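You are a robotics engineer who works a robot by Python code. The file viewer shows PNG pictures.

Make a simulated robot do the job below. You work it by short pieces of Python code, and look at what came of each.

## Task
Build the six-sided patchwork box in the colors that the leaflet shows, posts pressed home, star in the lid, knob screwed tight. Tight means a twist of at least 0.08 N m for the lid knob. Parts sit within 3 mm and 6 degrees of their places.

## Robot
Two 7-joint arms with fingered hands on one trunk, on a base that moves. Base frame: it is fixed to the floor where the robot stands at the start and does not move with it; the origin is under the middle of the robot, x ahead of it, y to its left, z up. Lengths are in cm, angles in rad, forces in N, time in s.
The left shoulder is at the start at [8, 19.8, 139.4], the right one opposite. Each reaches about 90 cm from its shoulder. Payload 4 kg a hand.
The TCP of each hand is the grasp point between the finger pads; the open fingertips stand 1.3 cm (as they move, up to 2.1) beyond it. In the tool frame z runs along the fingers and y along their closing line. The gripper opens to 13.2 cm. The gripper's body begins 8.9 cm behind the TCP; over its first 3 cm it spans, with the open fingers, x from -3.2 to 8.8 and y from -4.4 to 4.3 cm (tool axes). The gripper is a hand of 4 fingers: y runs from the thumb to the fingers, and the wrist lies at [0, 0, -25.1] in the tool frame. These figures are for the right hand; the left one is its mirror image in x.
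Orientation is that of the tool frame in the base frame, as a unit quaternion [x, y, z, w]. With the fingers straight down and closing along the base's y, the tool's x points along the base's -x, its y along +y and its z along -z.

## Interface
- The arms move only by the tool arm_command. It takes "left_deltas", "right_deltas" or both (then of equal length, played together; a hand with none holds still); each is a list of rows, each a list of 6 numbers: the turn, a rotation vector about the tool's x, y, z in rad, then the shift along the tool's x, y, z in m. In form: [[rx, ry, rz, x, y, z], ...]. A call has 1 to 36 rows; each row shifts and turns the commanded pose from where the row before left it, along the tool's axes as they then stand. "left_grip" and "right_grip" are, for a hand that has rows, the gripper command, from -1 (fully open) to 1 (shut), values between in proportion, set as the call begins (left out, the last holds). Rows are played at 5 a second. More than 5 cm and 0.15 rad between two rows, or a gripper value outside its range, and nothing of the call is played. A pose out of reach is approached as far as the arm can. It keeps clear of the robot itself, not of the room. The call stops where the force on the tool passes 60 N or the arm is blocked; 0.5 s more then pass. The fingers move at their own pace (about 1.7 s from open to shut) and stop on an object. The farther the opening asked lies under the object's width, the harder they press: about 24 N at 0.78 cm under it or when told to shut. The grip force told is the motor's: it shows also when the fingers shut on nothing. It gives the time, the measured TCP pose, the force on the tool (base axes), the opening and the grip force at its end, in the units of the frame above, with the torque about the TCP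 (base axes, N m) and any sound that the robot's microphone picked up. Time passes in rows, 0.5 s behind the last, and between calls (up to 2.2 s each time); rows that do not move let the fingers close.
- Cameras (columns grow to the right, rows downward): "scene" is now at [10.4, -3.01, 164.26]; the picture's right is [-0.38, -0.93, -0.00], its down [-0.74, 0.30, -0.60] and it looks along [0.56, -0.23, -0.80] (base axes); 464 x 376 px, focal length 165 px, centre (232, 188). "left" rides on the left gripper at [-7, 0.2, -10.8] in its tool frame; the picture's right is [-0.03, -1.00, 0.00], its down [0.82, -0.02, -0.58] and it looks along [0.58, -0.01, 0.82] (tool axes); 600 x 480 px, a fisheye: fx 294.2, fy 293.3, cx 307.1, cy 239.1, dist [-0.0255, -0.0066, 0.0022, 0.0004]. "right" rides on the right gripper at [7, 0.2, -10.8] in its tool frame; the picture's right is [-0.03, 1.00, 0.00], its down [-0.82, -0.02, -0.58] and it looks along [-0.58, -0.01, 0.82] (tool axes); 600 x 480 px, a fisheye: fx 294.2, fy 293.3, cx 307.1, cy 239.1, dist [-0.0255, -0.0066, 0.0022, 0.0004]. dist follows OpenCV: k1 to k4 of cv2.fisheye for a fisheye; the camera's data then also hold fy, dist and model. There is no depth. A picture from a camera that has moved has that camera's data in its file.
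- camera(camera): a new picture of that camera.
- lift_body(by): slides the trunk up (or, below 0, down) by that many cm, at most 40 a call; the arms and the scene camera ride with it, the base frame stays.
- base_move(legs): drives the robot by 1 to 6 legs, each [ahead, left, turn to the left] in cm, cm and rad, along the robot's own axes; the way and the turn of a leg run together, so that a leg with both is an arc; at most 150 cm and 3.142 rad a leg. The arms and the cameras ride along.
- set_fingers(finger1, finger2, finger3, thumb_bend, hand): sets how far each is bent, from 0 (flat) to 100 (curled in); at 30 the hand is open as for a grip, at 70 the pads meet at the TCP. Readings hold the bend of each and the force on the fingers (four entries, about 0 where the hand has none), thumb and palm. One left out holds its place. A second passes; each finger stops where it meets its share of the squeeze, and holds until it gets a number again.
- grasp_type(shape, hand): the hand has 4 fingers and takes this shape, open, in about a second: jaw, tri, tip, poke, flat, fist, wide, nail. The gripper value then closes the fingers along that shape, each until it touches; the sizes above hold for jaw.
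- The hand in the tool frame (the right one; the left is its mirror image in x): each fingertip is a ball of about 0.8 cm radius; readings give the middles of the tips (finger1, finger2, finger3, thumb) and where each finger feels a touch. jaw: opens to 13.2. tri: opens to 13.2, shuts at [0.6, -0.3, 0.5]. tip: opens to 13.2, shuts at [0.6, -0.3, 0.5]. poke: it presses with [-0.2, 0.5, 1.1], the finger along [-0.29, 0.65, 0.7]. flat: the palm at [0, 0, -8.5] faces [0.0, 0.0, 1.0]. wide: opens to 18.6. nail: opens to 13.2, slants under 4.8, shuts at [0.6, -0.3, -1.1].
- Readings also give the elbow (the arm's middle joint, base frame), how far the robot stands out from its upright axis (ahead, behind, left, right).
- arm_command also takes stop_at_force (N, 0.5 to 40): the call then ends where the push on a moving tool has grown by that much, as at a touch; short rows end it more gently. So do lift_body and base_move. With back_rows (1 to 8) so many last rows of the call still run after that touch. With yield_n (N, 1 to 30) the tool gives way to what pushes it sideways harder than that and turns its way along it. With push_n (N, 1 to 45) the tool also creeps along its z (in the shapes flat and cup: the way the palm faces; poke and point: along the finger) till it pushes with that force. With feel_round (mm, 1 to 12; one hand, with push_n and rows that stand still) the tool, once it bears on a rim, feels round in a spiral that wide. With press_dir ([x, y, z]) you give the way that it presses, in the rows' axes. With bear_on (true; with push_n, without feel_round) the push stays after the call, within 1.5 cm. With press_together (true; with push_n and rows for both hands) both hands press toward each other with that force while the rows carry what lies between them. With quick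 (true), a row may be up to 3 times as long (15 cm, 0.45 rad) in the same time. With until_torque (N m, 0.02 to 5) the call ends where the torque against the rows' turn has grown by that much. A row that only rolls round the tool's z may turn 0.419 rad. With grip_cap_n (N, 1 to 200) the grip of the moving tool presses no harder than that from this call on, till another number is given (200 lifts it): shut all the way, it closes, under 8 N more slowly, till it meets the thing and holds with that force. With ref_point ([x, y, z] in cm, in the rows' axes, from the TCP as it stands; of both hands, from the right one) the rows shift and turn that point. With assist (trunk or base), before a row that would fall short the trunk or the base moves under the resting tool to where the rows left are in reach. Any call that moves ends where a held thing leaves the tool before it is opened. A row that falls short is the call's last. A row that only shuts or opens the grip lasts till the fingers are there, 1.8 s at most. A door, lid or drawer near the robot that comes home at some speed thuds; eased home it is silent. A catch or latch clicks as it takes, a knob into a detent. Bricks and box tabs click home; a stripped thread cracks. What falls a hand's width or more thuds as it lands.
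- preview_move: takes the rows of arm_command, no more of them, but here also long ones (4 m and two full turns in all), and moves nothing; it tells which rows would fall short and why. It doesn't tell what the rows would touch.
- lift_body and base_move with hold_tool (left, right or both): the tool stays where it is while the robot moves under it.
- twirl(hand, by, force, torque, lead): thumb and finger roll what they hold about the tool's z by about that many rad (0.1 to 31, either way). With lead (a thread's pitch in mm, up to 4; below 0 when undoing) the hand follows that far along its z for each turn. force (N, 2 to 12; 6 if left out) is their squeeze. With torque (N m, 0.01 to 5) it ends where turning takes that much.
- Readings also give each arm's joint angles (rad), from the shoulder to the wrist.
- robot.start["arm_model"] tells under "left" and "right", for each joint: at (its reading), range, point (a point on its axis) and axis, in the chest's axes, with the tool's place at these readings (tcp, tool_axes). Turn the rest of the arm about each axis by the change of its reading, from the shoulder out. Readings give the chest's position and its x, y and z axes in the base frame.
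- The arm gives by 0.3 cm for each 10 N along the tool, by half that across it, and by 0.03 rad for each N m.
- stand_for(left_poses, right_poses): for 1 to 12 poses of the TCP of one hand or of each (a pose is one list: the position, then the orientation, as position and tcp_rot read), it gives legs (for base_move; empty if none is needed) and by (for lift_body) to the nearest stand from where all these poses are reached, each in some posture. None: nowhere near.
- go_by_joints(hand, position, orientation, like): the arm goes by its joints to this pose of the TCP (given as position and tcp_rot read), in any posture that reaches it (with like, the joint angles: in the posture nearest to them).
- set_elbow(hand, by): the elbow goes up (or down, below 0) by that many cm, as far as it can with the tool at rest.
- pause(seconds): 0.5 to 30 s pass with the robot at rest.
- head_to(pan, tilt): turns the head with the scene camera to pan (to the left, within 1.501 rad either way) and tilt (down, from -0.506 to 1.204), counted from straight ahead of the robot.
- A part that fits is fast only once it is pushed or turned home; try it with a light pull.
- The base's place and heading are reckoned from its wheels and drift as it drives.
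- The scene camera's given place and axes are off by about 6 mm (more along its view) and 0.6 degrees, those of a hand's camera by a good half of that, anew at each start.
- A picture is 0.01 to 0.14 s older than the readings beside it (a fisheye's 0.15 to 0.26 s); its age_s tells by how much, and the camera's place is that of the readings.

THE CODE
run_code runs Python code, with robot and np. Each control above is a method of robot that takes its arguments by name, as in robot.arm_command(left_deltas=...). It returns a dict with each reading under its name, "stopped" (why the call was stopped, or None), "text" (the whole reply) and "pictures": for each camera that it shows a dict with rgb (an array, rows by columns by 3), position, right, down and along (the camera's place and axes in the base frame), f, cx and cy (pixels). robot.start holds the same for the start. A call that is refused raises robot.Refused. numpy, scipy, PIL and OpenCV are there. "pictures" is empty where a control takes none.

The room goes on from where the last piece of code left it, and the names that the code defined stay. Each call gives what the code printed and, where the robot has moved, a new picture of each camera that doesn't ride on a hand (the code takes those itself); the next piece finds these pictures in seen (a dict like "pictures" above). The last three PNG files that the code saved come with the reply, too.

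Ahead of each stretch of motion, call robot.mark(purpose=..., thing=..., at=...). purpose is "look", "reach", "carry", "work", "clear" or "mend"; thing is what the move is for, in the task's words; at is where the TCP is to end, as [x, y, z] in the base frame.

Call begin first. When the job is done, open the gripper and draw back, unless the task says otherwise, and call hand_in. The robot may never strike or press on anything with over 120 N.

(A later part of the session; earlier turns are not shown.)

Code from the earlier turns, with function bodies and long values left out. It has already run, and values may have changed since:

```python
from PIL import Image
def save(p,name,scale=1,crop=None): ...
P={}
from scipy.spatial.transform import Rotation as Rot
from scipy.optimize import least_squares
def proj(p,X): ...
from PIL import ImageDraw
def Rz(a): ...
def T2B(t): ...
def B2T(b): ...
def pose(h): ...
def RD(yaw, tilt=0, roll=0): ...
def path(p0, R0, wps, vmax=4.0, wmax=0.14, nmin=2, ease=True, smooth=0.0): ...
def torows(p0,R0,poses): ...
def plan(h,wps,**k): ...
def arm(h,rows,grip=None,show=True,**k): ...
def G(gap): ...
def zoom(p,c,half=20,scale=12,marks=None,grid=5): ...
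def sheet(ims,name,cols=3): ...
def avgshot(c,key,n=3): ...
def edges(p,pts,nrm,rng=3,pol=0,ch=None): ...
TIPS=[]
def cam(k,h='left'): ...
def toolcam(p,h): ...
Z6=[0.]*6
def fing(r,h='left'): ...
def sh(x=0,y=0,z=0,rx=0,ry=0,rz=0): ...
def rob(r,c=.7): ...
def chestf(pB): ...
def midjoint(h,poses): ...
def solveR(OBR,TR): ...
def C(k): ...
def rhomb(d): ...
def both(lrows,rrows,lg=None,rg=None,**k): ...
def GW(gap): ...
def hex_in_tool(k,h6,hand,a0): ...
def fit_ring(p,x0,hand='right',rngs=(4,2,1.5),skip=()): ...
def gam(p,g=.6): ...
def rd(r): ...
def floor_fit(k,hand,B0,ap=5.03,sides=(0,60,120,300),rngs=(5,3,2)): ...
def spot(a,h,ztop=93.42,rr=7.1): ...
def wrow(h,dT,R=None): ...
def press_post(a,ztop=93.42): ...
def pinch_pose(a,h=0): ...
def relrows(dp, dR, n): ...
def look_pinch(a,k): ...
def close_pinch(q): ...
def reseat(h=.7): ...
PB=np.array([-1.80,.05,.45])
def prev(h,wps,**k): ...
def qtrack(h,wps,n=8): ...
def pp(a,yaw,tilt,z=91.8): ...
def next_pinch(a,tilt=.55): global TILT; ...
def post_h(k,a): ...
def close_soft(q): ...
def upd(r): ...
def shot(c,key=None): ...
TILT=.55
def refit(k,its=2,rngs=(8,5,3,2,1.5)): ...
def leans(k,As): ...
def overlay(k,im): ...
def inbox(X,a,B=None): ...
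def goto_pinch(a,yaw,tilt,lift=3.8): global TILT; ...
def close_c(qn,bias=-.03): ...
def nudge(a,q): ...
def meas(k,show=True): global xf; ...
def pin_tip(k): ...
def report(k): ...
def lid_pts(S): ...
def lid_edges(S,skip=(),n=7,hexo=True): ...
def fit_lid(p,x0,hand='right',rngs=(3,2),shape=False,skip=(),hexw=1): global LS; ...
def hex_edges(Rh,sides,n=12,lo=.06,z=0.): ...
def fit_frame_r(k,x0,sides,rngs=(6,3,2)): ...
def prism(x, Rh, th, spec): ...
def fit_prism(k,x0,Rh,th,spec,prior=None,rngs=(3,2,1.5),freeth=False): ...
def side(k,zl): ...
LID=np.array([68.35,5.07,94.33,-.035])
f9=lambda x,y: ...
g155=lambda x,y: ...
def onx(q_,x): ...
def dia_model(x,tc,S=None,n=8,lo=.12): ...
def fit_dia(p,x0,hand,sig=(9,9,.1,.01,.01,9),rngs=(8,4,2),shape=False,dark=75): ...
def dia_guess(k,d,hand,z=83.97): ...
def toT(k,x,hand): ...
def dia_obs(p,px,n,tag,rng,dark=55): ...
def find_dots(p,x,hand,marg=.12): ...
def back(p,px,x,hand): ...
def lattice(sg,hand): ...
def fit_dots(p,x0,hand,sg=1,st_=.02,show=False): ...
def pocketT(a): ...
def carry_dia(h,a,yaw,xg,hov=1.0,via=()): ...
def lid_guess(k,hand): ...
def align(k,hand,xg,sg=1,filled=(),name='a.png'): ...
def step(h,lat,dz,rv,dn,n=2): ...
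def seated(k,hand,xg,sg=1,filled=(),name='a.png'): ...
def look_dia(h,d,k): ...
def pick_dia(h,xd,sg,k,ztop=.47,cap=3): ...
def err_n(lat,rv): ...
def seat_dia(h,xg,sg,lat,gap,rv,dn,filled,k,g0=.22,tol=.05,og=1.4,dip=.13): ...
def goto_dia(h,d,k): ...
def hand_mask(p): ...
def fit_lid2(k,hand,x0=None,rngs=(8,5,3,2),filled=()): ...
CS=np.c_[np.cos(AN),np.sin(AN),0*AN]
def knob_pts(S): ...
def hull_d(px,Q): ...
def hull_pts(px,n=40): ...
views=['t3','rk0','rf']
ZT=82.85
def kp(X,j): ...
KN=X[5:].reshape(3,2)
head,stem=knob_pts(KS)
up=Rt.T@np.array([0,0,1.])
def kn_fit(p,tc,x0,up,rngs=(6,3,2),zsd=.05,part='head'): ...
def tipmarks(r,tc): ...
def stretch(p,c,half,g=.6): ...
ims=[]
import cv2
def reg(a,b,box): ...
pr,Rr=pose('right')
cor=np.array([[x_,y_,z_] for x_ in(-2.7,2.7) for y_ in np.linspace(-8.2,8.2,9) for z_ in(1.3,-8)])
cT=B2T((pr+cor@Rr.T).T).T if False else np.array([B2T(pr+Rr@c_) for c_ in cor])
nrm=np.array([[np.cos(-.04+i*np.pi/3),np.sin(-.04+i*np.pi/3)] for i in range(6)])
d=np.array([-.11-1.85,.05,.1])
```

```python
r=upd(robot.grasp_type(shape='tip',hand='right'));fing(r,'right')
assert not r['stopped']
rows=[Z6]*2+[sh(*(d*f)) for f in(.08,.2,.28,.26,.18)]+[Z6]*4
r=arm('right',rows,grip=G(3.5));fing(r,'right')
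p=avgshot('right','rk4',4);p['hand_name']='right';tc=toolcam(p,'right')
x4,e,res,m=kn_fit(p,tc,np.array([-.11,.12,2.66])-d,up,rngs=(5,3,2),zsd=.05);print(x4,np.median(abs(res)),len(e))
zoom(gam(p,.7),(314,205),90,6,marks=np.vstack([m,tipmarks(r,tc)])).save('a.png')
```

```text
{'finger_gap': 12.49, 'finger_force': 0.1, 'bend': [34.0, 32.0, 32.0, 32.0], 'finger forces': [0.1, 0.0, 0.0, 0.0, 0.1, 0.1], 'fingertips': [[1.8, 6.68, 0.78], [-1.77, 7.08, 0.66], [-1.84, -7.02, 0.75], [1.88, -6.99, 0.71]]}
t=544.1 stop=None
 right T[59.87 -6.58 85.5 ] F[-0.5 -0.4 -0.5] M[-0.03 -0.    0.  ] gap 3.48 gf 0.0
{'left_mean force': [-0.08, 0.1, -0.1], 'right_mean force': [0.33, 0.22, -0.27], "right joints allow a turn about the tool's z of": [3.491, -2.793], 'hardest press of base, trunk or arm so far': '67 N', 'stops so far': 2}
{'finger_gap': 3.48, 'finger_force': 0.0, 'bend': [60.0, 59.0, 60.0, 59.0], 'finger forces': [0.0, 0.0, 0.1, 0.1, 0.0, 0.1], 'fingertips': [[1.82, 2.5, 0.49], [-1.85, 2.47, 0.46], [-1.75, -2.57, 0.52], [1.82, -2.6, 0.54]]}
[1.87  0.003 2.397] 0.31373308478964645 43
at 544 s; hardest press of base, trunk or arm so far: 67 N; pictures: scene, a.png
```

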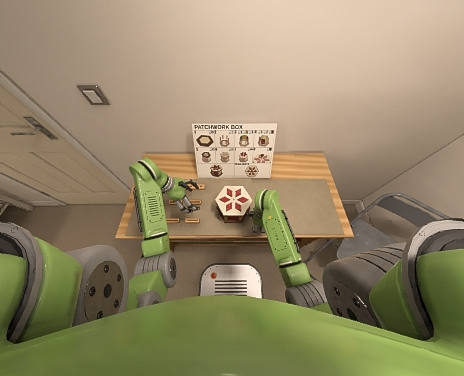

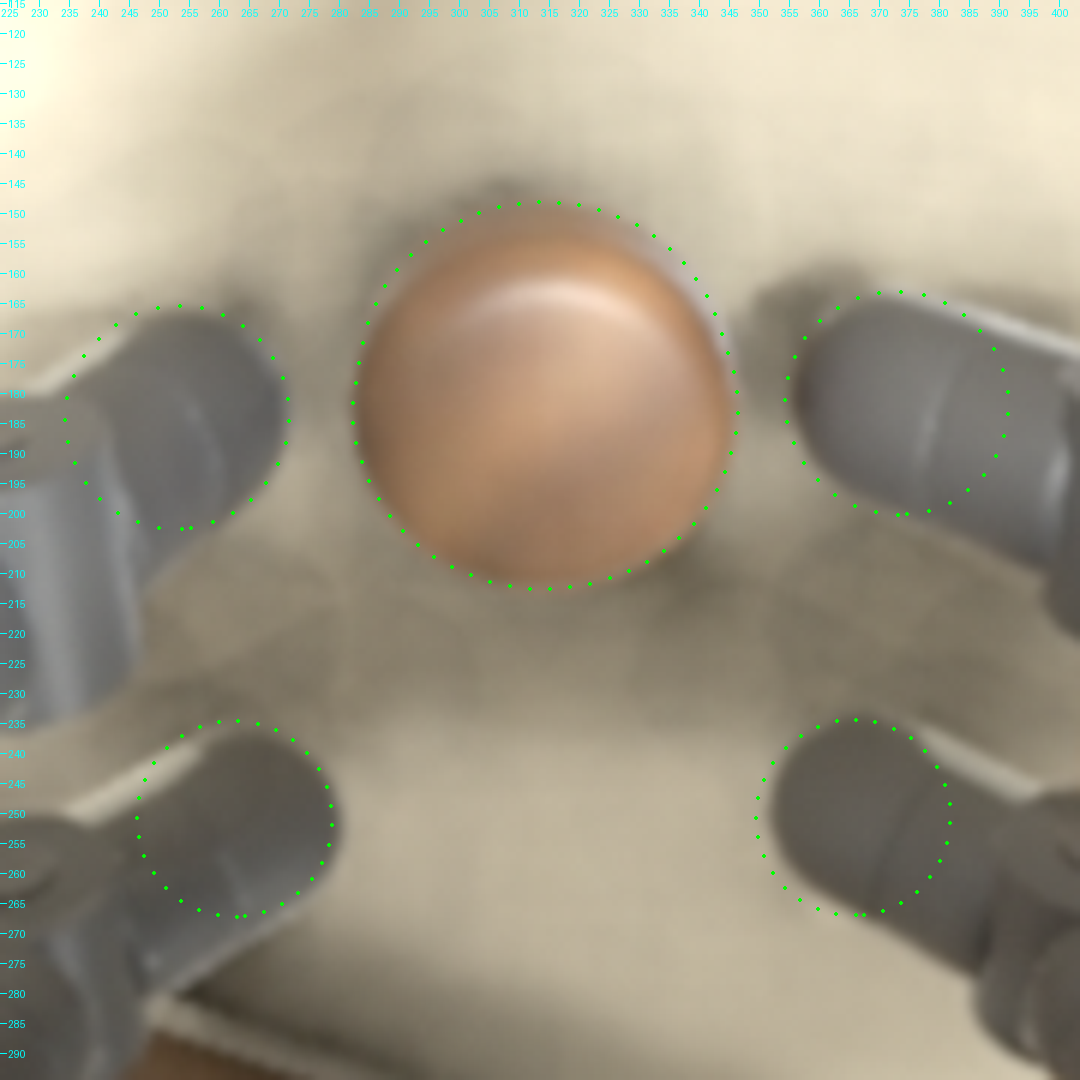

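```python
r=arm('right',[Z6]*7,grip=1,grip_cap_n=10);fing(r,'right')
p=avgshot('right','rk5',4);p['hand_name']='right';tc=toolcam(p,'right')
zoom(gam(p,.7),(314,205),90,6,marks=tipmarks(r,tc)).save('a.png')
print(reg(P['rk4'],P['rk5'],(298,158,332,200)))
```

```text
t=546.4 stop=None
 right T[59.87 -6.58 85.49] F[-0.2  0.   1. ] M[ 0.01  0.   -0.03] gap 1.23 gf 10.5
{'left_mean force': [-0.14, -0.06, 0.02], 'right_mean force': [-0.01, -0.15, -0.06], 'right_touch': [[1.89, 1.26, 0.61], None, None, [1.72, -1.19, 0.62]], "right joints allow a turn about the tool's z of": [3.491, -2.793], 'hardest press of base, trunk or arm so far': '67 N', 'stops so far': 2}
{'finger_gap': 1.23, 'finger_force': 10.5, 'bend': [64.0, 71.0, 71.0, 64.0], 'finger forces': [8.9, 0.1, 0.1, 0.1, 8.9, 0.0], 'fingertips': [[1.82, 1.94, 0.62], [-1.81, 0.47, 0.51], [-1.81, -0.63, 0.47], [1.81, -1.63, 0.44]], 'touch': [[1.89, 1.26, 0.61], None, None, [1.72, -1.19, 0.62]]}
(array([1.26, 0.26], dtype=float32), 0.969)
at 546 s; hardest press of base, trunk or arm so far: 67 N; pictures: scene, a.png
```

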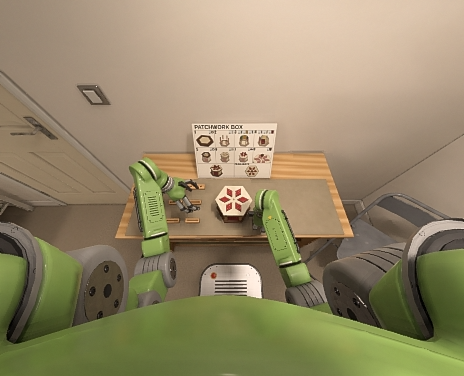

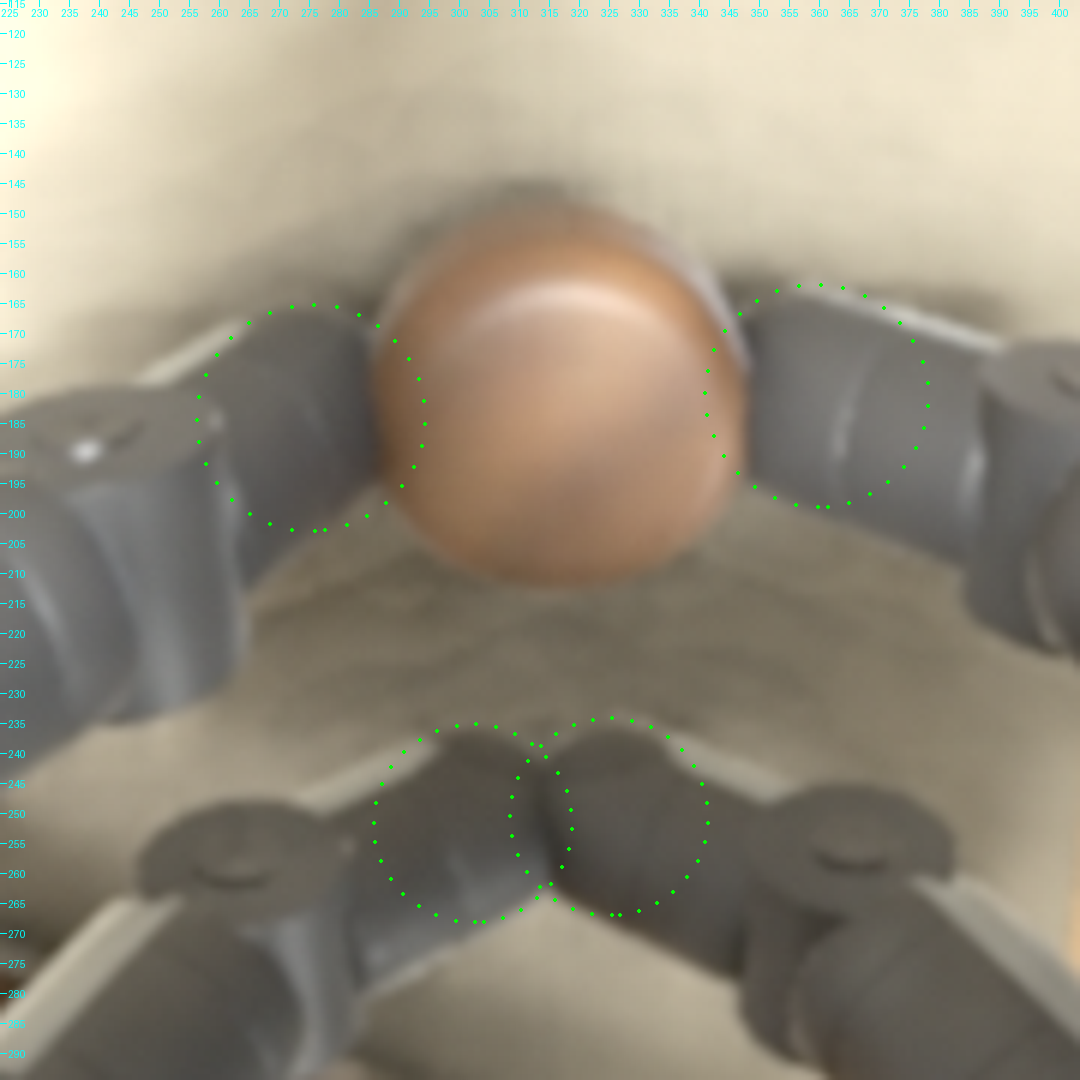

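```python
KT=np.array([1.83,.06,2.65]);print(LID)
cl=cam('lk2');print(B2T(cl['position']))
def knob_pose(yaw,zb,c=None):
    c=np.array([68.35,4.95]) if c is None else c;R=RD(np.radians(yaw)) if False else RD(yaw)
    return np.r_[c,zb]-B2T(R@KT),R
print(pose('right')[1].round(3))
```

```text
[68.37   5.    94.33  -0.035]
[ 67.144  33.787 102.919]
[[-0.459 -0.888  0.   ]
 [-0.888  0.459 -0.004]
 [ 0.004 -0.002 -1.   ]]
at 546 s; hardest press of base, trunk or arm so far: 67 N; pictures: none, as the robot has not moved
```

```python
def knob_pose(yawd,zb,c=(68.36,4.97)):
    R=RD(np.radians(yawd));return np.r_[c,zb]-B2T(R@KT),R
print(np.degrees(Rot.from_matrix(knob_pose(85,96)[1].T@pose('right')[1]).as_rotvec()))
ims=[]
caps=[((1.82,1.9,.5),(1.82,3.9,.6)),((1.81,-1.7,.5),(1.81,-3.5,.5)),((-1.8,.5,.5),(-1.8,2.7,.7)),((-1.8,-.6,.5),(-1.8,-2.8,.7)),((1.82,3.9,.6),(1.82,5.3,-2.5)),((1.81,-3.5,.5),(1.81,-5,-2.5)),((-1.8,2.7,.7),(-1.8,4.5,-2.2)),((-1.8,-2.8,.7),(-1.8,-4.5,-2.2))]
for yw in(40,85,130,175,215,-60):
    g,R=knob_pose(yw,95.4);im=zoom(P['lk2'],(277,305),40,6,grid=0);dr=ImageDraw.Draw(im);f=lambda q_:((q_[0]-237+.5)*6,(q_[1]-265+.5)*6)
    for a_,b_ in caps:
        for s_ in np.linspace(0,1,8):
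            X=T2B(g)+R@(np.array(a_)*(1-s_)+np.array(b_)*s_);x_,y_=f(proj(cl,X[None])[0]);rr=.8*294/np.linalg.norm(X-cl['position'])*6;dr.ellipse([x_-rr,y_-rr,x_+rr,y_+rr],outline=(0,0,255))
    for S_ in(head,stem):
        for q_ in hull_pts(proj(cl,T2B(S_+[68.36,4.97,95.4])),50)[0]: x_,y_=f(q_);dr.ellipse([x_-1.5,y_-1.5,x_+1.5,y_+1.5],fill=(0,160,0))
    dr.text((5,5),str(yw),fill=(0,0,0));ims.append(im)
    p0,R0=pose('right');ps=path(p0,R0,[(p0+[0,0,13.6],R0),(T2B(g+[0,0,1]),R)],smooth=.5,vmax=4)
    print(yw,midjoint('right',ps[::3]+ps[-1:])[:,2:4].round(2).T.tolist())
sheet(ims,'a.png',3)
```

```text
[ 0.136  0.217 -0.02 ]
40 [[-0.24, -0.24, -0.38, -0.47, -0.48], [-0.74, -0.93, -0.61, -0.25, -0.21]]
85 [[-0.24, -0.24, -0.41, -0.51, -0.51], [-0.73, -0.91, -0.62, -0.31, -0.31]]
130 [[-0.24, -0.24, -0.4, -0.51, -0.52], [-0.74, -0.93, -0.74, -0.46, -0.43]]
175 [[-0.24, -0.24, -0.31, -0.39, -0.45, -0.49, -0.5], [-0.73, -0.93, -0.9, -0.8, -0.68, -0.56, -0.55]]
215 [[-0.24, -0.24, -0.29, -0.33, -0.37, -0.41, -0.45, -0.47, -0.47], [-0.74, -0.93, -0.93, -0.89, -0.81, -0.72, -0.63, -0.57, -0.57]]
-60 [[-0.24, -0.24, -0.27, -0.31, -0.34, -0.37, -0.4, -0.42, -0.43], [-0.73, -0.93, -0.84, -0.7, -0.56, -0.43, -0.33, -0.23, -0.19]]
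at 546 s; hardest press of base, trunk or arm so far: 67 N; pictures: a.png
```

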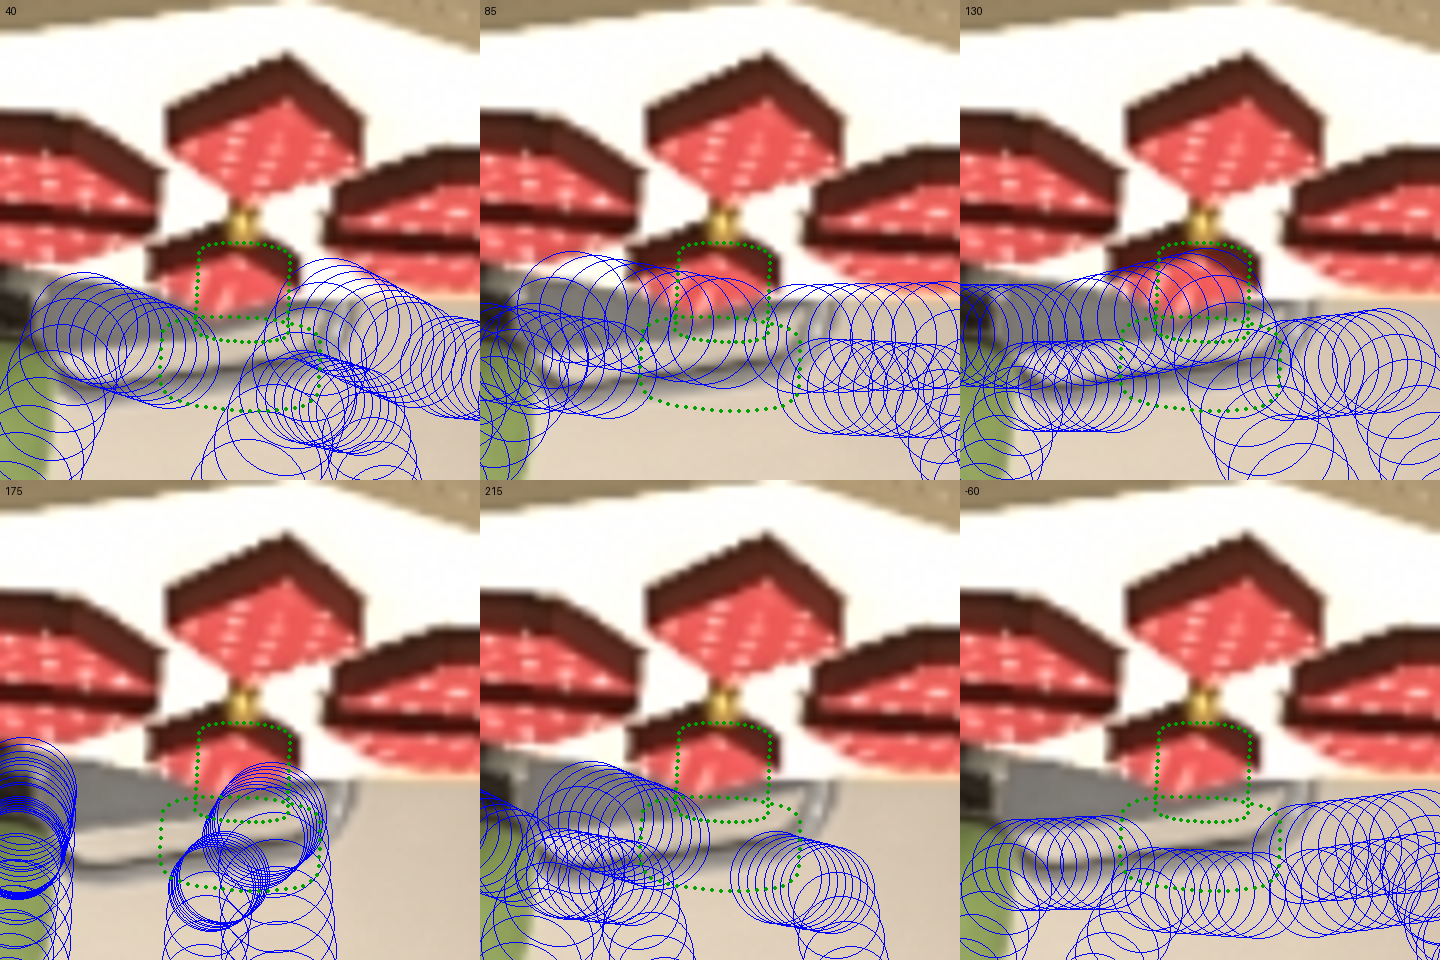

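```python
g,R=knob_pose(40,96.05);p0,R0=pose('right');pT=B2T(p0)
Rm=RD(np.radians(70))
wps=[(pT+[.3,-.3,3],R0),(np.array([64,-8.3,98.3]),Rm),(np.array([67.5,1.5,100.3]),RD(np.radians(48))),(g+[0,0,.6],R),(g,R)]
ps=path(p0,R0,[(T2B(w[0]),w[1]) for w in wps],smooth=.5,vmax=3.)
body=np.array([[x_,y_,z_] for x_ in(-2.7,2.7) for y_ in(-5,0,5) for z_ in(1.55,-3)]+[[1.83,0,2.65]]+[[x_,y_,-8.9] for x_ in(-3.5,8.8) for y_ in(-4.4,4.4)])
cle=[]
for pp,RR in ps:
    X=np.array([B2T(pp+RR@b_) for b_ in body]);cle.append(np.maximum(((X[:,:2]-[68.4,4.95])@nrm.T).max(1)-8.9*.866,X[:,2]-95.35).min())
print(len(ps),np.round(cle,1));print(midjoint('right',ps)[:,2:4].round(2).T)
rows=torows(p0,R0,ps)+[Z6]*4;print(robot.preview_move(right_deltas=rows)['text'][:120])
```

```text
12 [1.5 2.  2.  2.1 3.2 1.6 2.3 1.7 2.1 1.7 1.1 0.7]
[[-0.23 -0.22 -0.2  -0.18 -0.16 -0.2  -0.27 -0.34 -0.4  -0.45 -0.47 -0.48]
 [-0.72 -0.75 -0.75 -0.75 -0.74 -0.7  -0.62 -0.53 -0.43 -0.31 -0.23 -0.2 ]]
every row is in reach
right fingertips at the last pose, as now bent (base frame): [[64.8, -19.5, 98.1], [68.6, -19.8, 9
at 546 s; hardest press of base, trunk or arm so far: 67 N; pictures: scene
```

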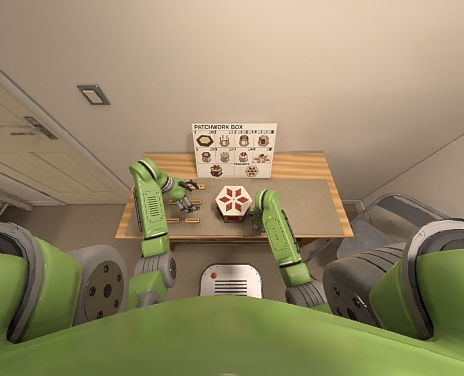

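```python
wps=[(pT+[.3,-.5,3],R0),(np.array([63.8,-8.6,99.6]),Rm),(np.array([67.8,2,101]),RD(np.radians(47))),(g+[0,0,.7],R),(g,R)]
rows=plan('right',wps,smooth=.5,vmax=2.4)+[Z6]*4
robot.mark(purpose='carry',thing='knob',at=T2B(knob_pose(40,95.)[0]).round(2).tolist())
r=arm('right',rows);fing(r,'right')
p=avgshot('right','rk6',5);p['hand_name']='right';q=avgshot('left','lk3',5)
save(p,'b.png',1.6);zoom(q,(277,312),40,12).save('a.png')
print(reg(P['rk5'],P['rk6'],(298,158,332,200)))
```

```text
t=550.5 stop=None
 right T[69.89  6.3  98.51] F[-0.6 -0.4  0. ] M[-0.01 -0.01 -0.01] gap 1.12 gf 10.0
{'left_mean force': [-0.05, -0.09, -0.07], 'right_mean force': [0.24, -0.26, -0.06], 'right_touch': [[1.94, 1.31, 0.6], None, None, [1.86, -1.17, 0.6]], "right joints allow a turn about the tool's z of": [2.967, -3.491], 'hardest press of base, trunk or arm so far': '67 N', 'stops so far': 2}
{'finger_gap': 1.12, 'finger_force': 10.0, 'bend': [64.0, 71.0, 71.0, 64.0], 'finger forces': [9.0, 0.0, 0.0, 0.0, 9.0, 0.0], 'fingertips': [[1.82, 1.94, 0.62], [-1.81, 0.47, 0.51], [-1.81, -0.63, 0.47], [1.81, -1.63, 0.44]], 'touch': [[1.94, 1.31, 0.6], None, None, [1.86, -1.17, 0.6]]}
(array([-8.08, -0.69], dtype=float32), 0.815)
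at 551 s; hardest press of base, trunk or arm so far: 67 N; pictures: scene, b.png, a.png
```

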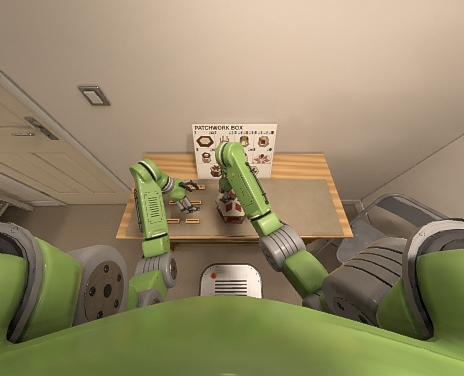

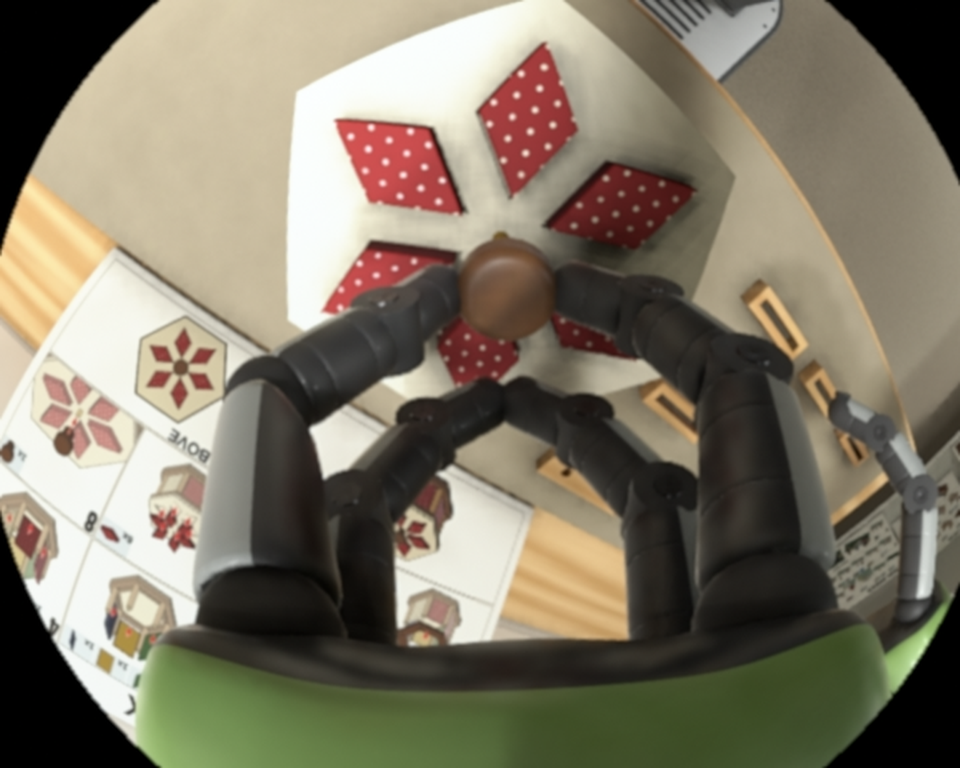

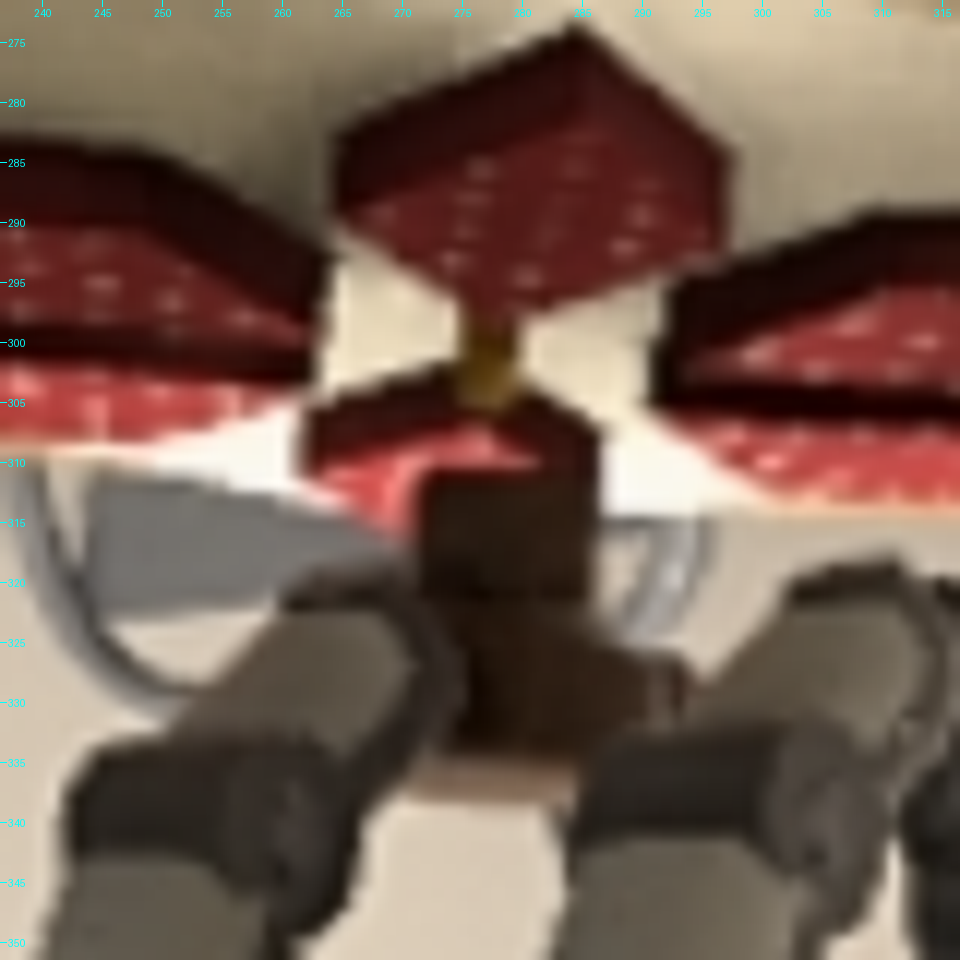

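```python
ALL6=(30,90,150,210,270,330)
def knob_tool(k,x0,mask_sides=True):
    p=P[k];tc=toolcam(p,'right');x=np.array(x0,float);x0=x.copy();Rk=np.diag([-1.,1,-1])
    for rng in(4,2.5,2):
        px=proj(tc,head@Rk.T+x);q_,n=hull_pts(px,80);c=px.mean(0);n*=np.sign(((q_-c)*n).sum(1))[:,None]
        e,w=edges(p,q_,n,rng,0);ok=(w>4)&(np.abs(n[:,1])>.45)
        s=least_squares(lambda x:np.r_[rob(hull_d(proj(tc,head@Rk.T+x),e[ok]),.4),.3*(x[2]-x0[2])/.01],x);x=s.x
    return x,e[ok],hull_pts(proj(tc,head@Rk.T+x),60)[0],np.median(np.abs(s.fun[:-1]))
def meas(kr,kl):
    p=P[kr];tc=toolcam(p,'right')
    xl,sd,ml,px,bad=fit_lid2(kr,'right',filled=ALL6);xk,e,m,mk_=knob_tool(kr,KT)
    print('lid',xl.round(3),'sd',sd.round(3),round(ml,2),len(px),len(bad));print('knob',xk.round(3),round(mk_,2),len(e))
    Rl=Rot.from_rotvec(xl[3:]).as_matrix();d=xl[:3]-xk;gap=d@Rl[:,2];lat=d-gap*Rl[:,2];print('base over lid',round(gap,2),'shift tool',lat.round(3),'shift T',B2T(pose('right')[1]@lat).round(3),'lid z',Rl[:,2].round(3))
    st_=np.vstack([CS*.3,CS*.3-[0,0,1.]])@Rl.T+xl[:3]
    zoom(gam(p,.8),(316,170),50,9,marks=np.vstack([m,hull_pts(proj(tc,st_),30)[0]])).save('b.png')
    im=zoom(gam(p,.8),(310,150),150,4,px,grid=0);dr=ImageDraw.Draw(im)
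    for q_ in bad: x_,y_=(q_[0]-160+.5)*4,(q_[1]+.5)*4;dr.ellipse([x_-2,y_-2,x_+2,y_+2],fill=(255,0,0))
    im.save('c.png');return xl,xk,lat,gap
xl,xk,lat,gap=meas('rk6','lk3')
cl=cam('lk3')
def side_u(k,z,u0,r_,rng=2):
    # both silhouette edges of an upright cylinder in the left view -> its u and radius
    c_=cam(k);out=[]
    for zz_ in z:
        X=np.array([u0,4.97,zz_]);v_=T2B(X)-c_['position'];s_=np.cross(v_,[0,0,1.]);s_/=np.linalg.norm(s_);s_*=np.sign(B2T(s_)[0])
        pp=proj(c_,np.array([T2B(X)-r_*s_,T2B(X)+r_*s_]));n=pp[1]-pp[0];sc=np.linalg.norm(n)/(2*r_);n/=np.linalg.norm(n)
        e,w=edges(P[k],pp,np.array([-n,n]),rng,0);o=(e-pp)@n/sc;out.append([zz_,u0+o.mean(),r_+(o[1]-o[0])/2,*w])
    return np.array(out)
print(side_u('lk3',[94.85,94.95,95.05],68.36,.28,1.5).round(3));print(side_u('lk3',[96.2,96.4,96.6,96.7],68.5,.76).round(3))
```

```text
lid [ 2.111  0.016  4.217 -0.003 -0.001  0.211] sd [0.008 0.01  0.012 0.003 0.003 0.002] 0.06 39 0
knob [1.803 0.101 2.629] 0.4 52
base over lid 1.59 shift tool [ 0.309 -0.089  0.001] shift T [-0.178 -0.268 -0.001] lid z [-0.001  0.003  1.   ]
[[94.85  68.322  0.273 29.193 60.035]
 [94.95  68.382  0.253  6.725 35.633]
 [95.05  68.413  0.332 16.27  27.998]]
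[[96.2   68.538  0.78  46.797 37.153]
 [96.4   68.547  0.764 35.969 52.796]
 [96.6   68.562  0.745 26.144 60.631]
 [96.7   68.571  0.735 22.032 61.346]]
at 551 s; hardest press of base, trunk or arm so far: 67 N; pictures: b.png, c.png
```

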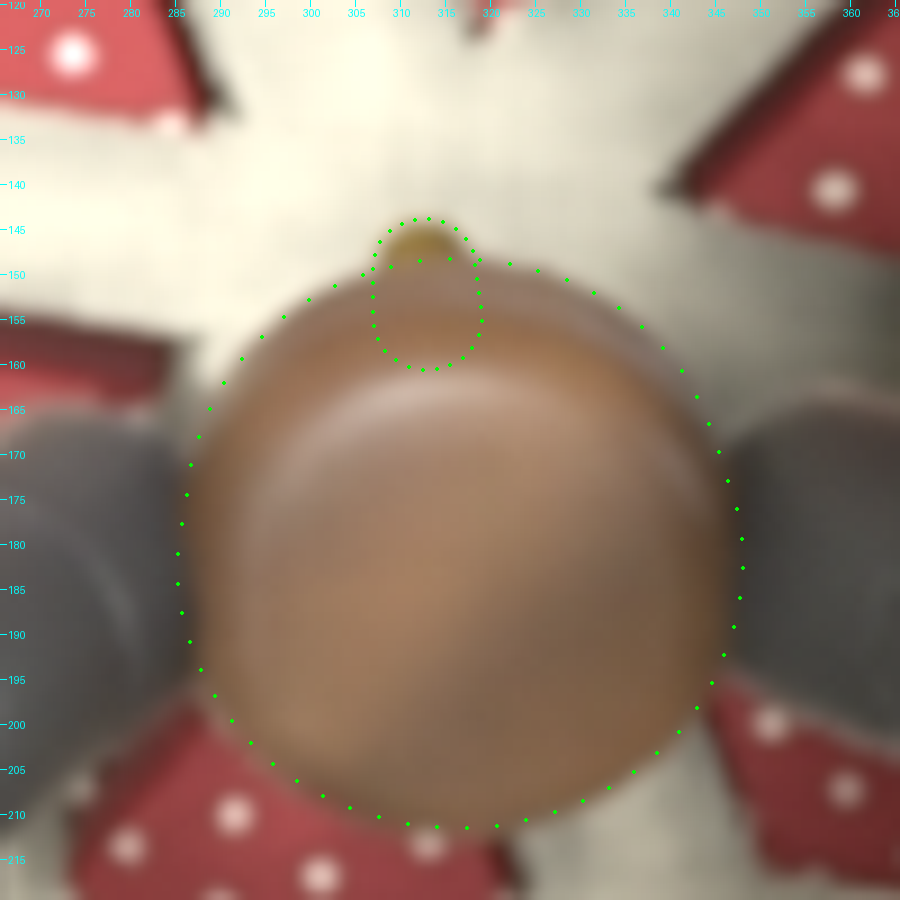

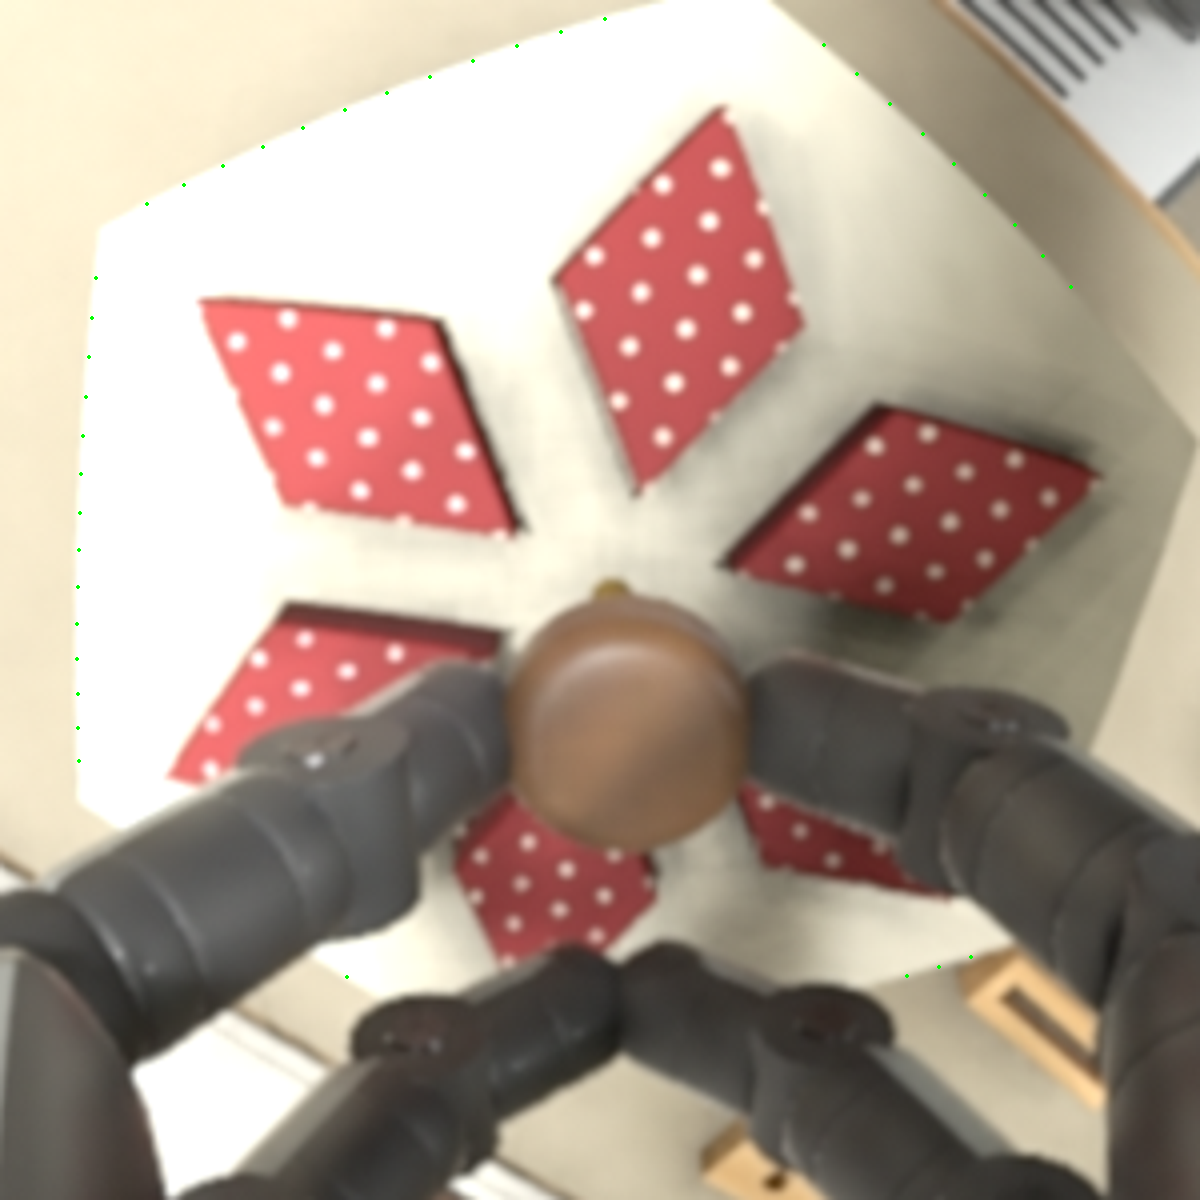

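```python
r=step('right',np.array([.315,-.08,0]),.33,np.zeros(3),np.array([0,0,1.]))
p=avgshot('right','rk7',5);p['hand_name']='right';q=avgshot('left','lk4',5);zoom(gam(q,.7),(277,312),30,14).save('a.png')
xl,xk,lat,gap=meas('rk7','lk4')
print(side_u('lk4',[94.75,94.85,94.9],68.36,.28,1.5).round(3));print(side_u('lk4',[95.9,96.1,96.3,96.5],68.36,.76).round(3))
```

```text
[69.788  6.003 98.32 ] [0.2, 0.22, -0.28] None
lid [ 1.797  0.186  3.95  -0.002 -0.     0.212] sd [0.007 0.009 0.011 0.003 0.003 0.002] 0.06 41 0
knob [1.798 0.086 2.628] 0.37 49
base over lid 1.32 shift tool [-0.     0.097 -0.   ] shift T [-0.063  0.074  0.   ] lid z [-0.     0.002  1.   ]
[[94.75  68.32   0.264 64.171 56.767]
 [94.85  68.316  0.261 32.528 48.492]
 [94.9   68.328  0.253 11.662 38.645]]
[[95.9   68.448  0.836 48.007 62.431]
 [96.1   68.396  0.783 46.624 67.625]
 [96.3   68.34   0.779 40.077 38.848]
 [96.5   68.393  0.717 15.988 66.931]]
at 552 s; hardest press of base, trunk or arm so far: 67 N; pictures: scene, a.png, b.png, c.png
```

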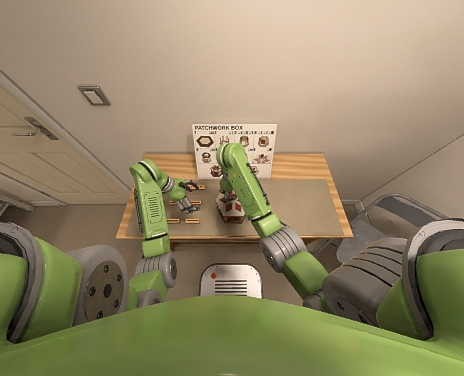

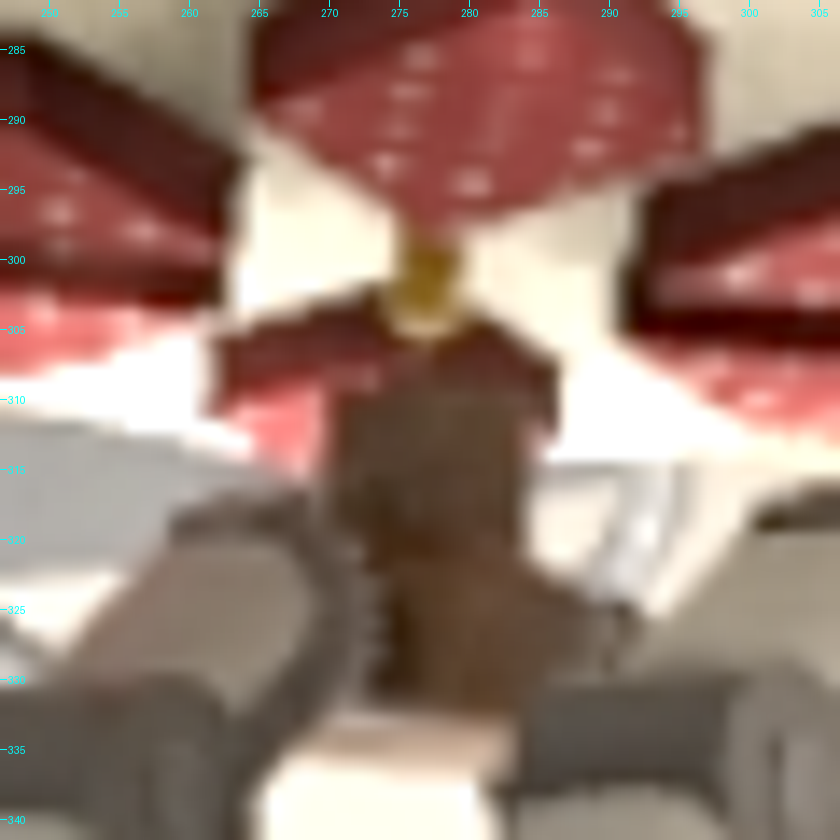

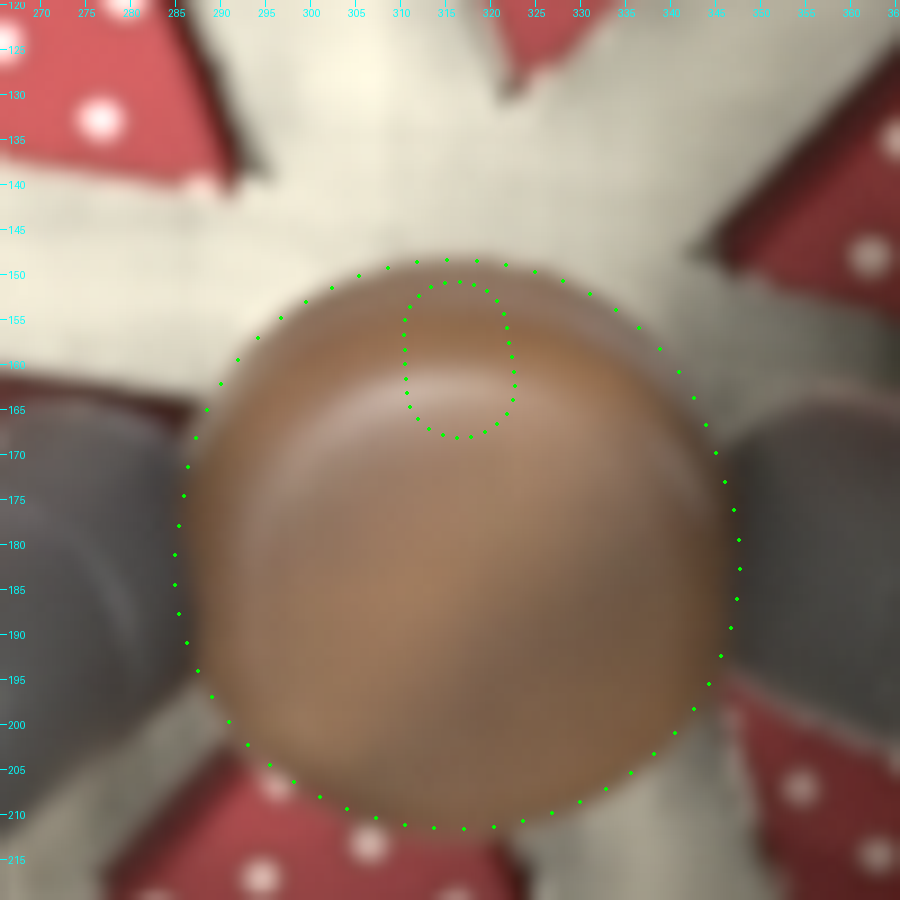

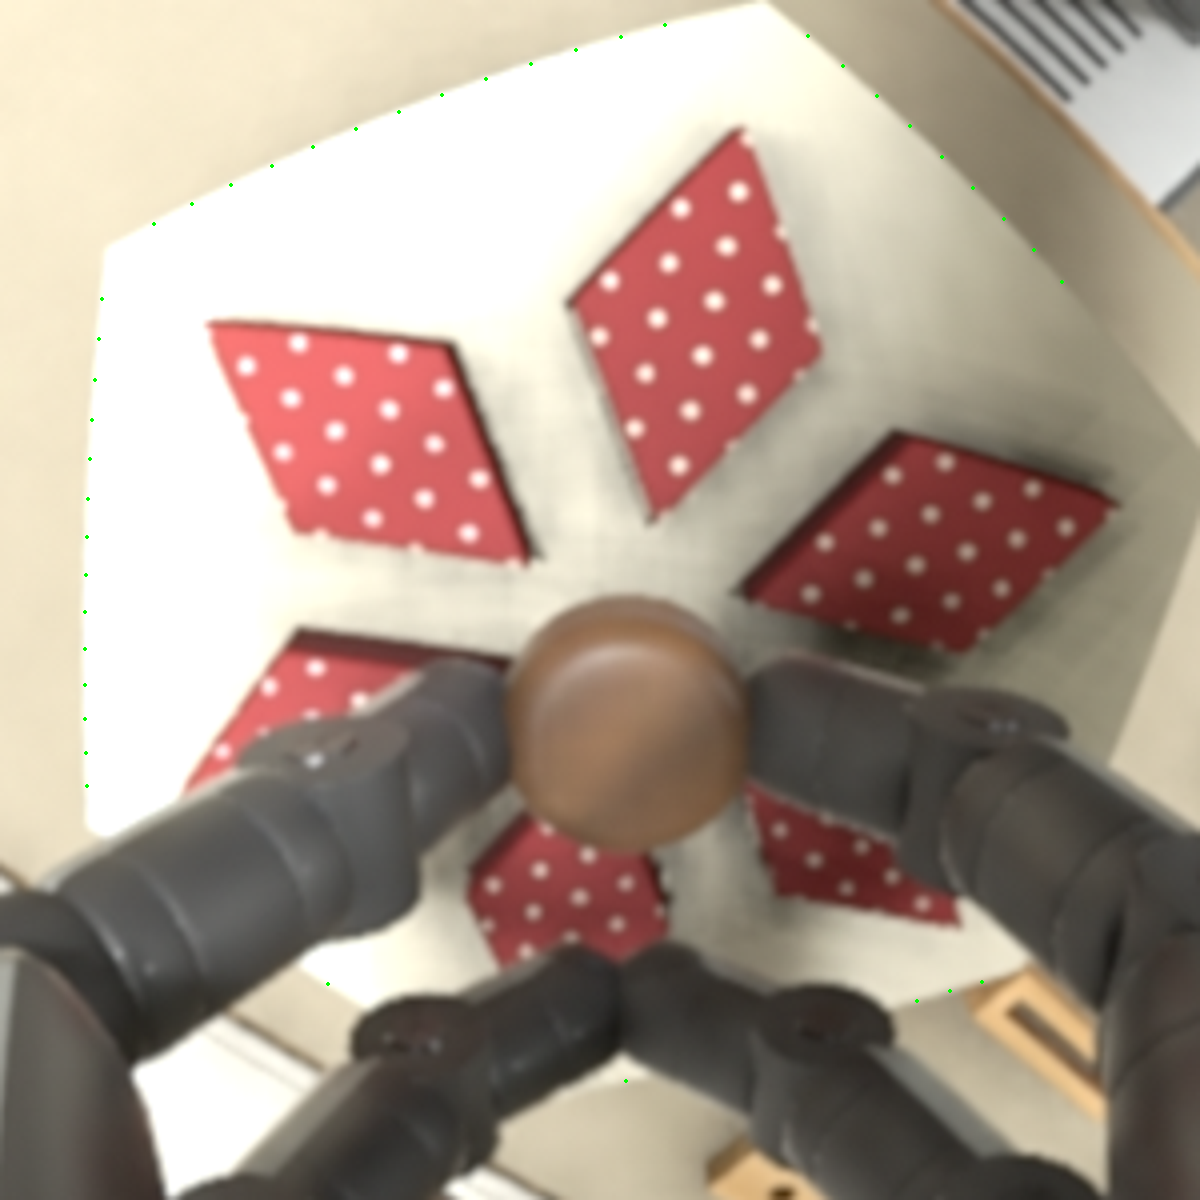

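```python
rows=[sh(0,.06,.08),sh(0,.03,.1)]+[sh(z=.09)]*5+[Z6]*3
r=arm('right',rows,stop_at_force=1.5);fing(r,'right')
p=avgshot('right','rk8',5);p['hand_name']='right';q=avgshot('left','lk5',5);zoom(gam(q,.7),(277,312),30,14).save('a.png')
xl,xk,lat,gap=meas('rk8','lk5')
print(side_u('lk5',[95.5,95.7,95.9,96.1],68.36,.76).round(3))
```

```text
t=553.9 stop=None
 right T[69.81  5.99 97.74] F[ 0.3 -0.1  0.7] M[ 0.03 -0.02 -0.02] gap 1.12 gf 9.8
{'left_mean force': [-0.34, 0.16, 0.01], 'right_mean force': [0.43, 0.45, 0.25], 'right_touch': [[1.91, 1.28, 0.62], None, None, [1.86, -1.29, 0.63]], "right joints allow a turn about the tool's z of": [2.967, -3.491], 'hardest press of base, trunk or arm so far': '67 N', 'stops so far': 2}
{'finger_gap': 1.12, 'finger_force': 9.8, 'bend': [64.0, 71.0, 71.0, 64.0], 'finger forces': [9.0, 0.0, 0.0, 0.0, 9.0, 0.0], 'fingertips': [[1.82, 1.94, 0.62], [-1.81, 0.47, 0.51], [-1.81, -0.63, 0.47], [1.81, -1.63, 0.44]], 'touch': [[1.91, 1.28, 0.62], None, None, [1.86, -1.29, 0.63]]}
lid [ 1.775  0.075  3.313 -0.002  0.001  0.211] sd [0.007 0.008 0.01  0.002 0.002 0.001] 0.06 44 0
knob [1.782 0.068 2.629] 0.42 51
base over lid 0.68 shift tool [-0.008  0.006 -0.   ] shift T [0.002 0.01  0.   ] lid z [0.001 0.002 1.   ]
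[[95.5   68.444  0.832  7.008 77.446]
 [95.7   68.443  0.839 12.62  81.477]
 [95.9   68.451  0.84   9.766 56.793]
 [96.1   68.3    0.782  2.365 77.385]]
at 554 s; hardest press of base, trunk or arm so far: 67 N; pictures: scene, a.png, b.png, c.png
```

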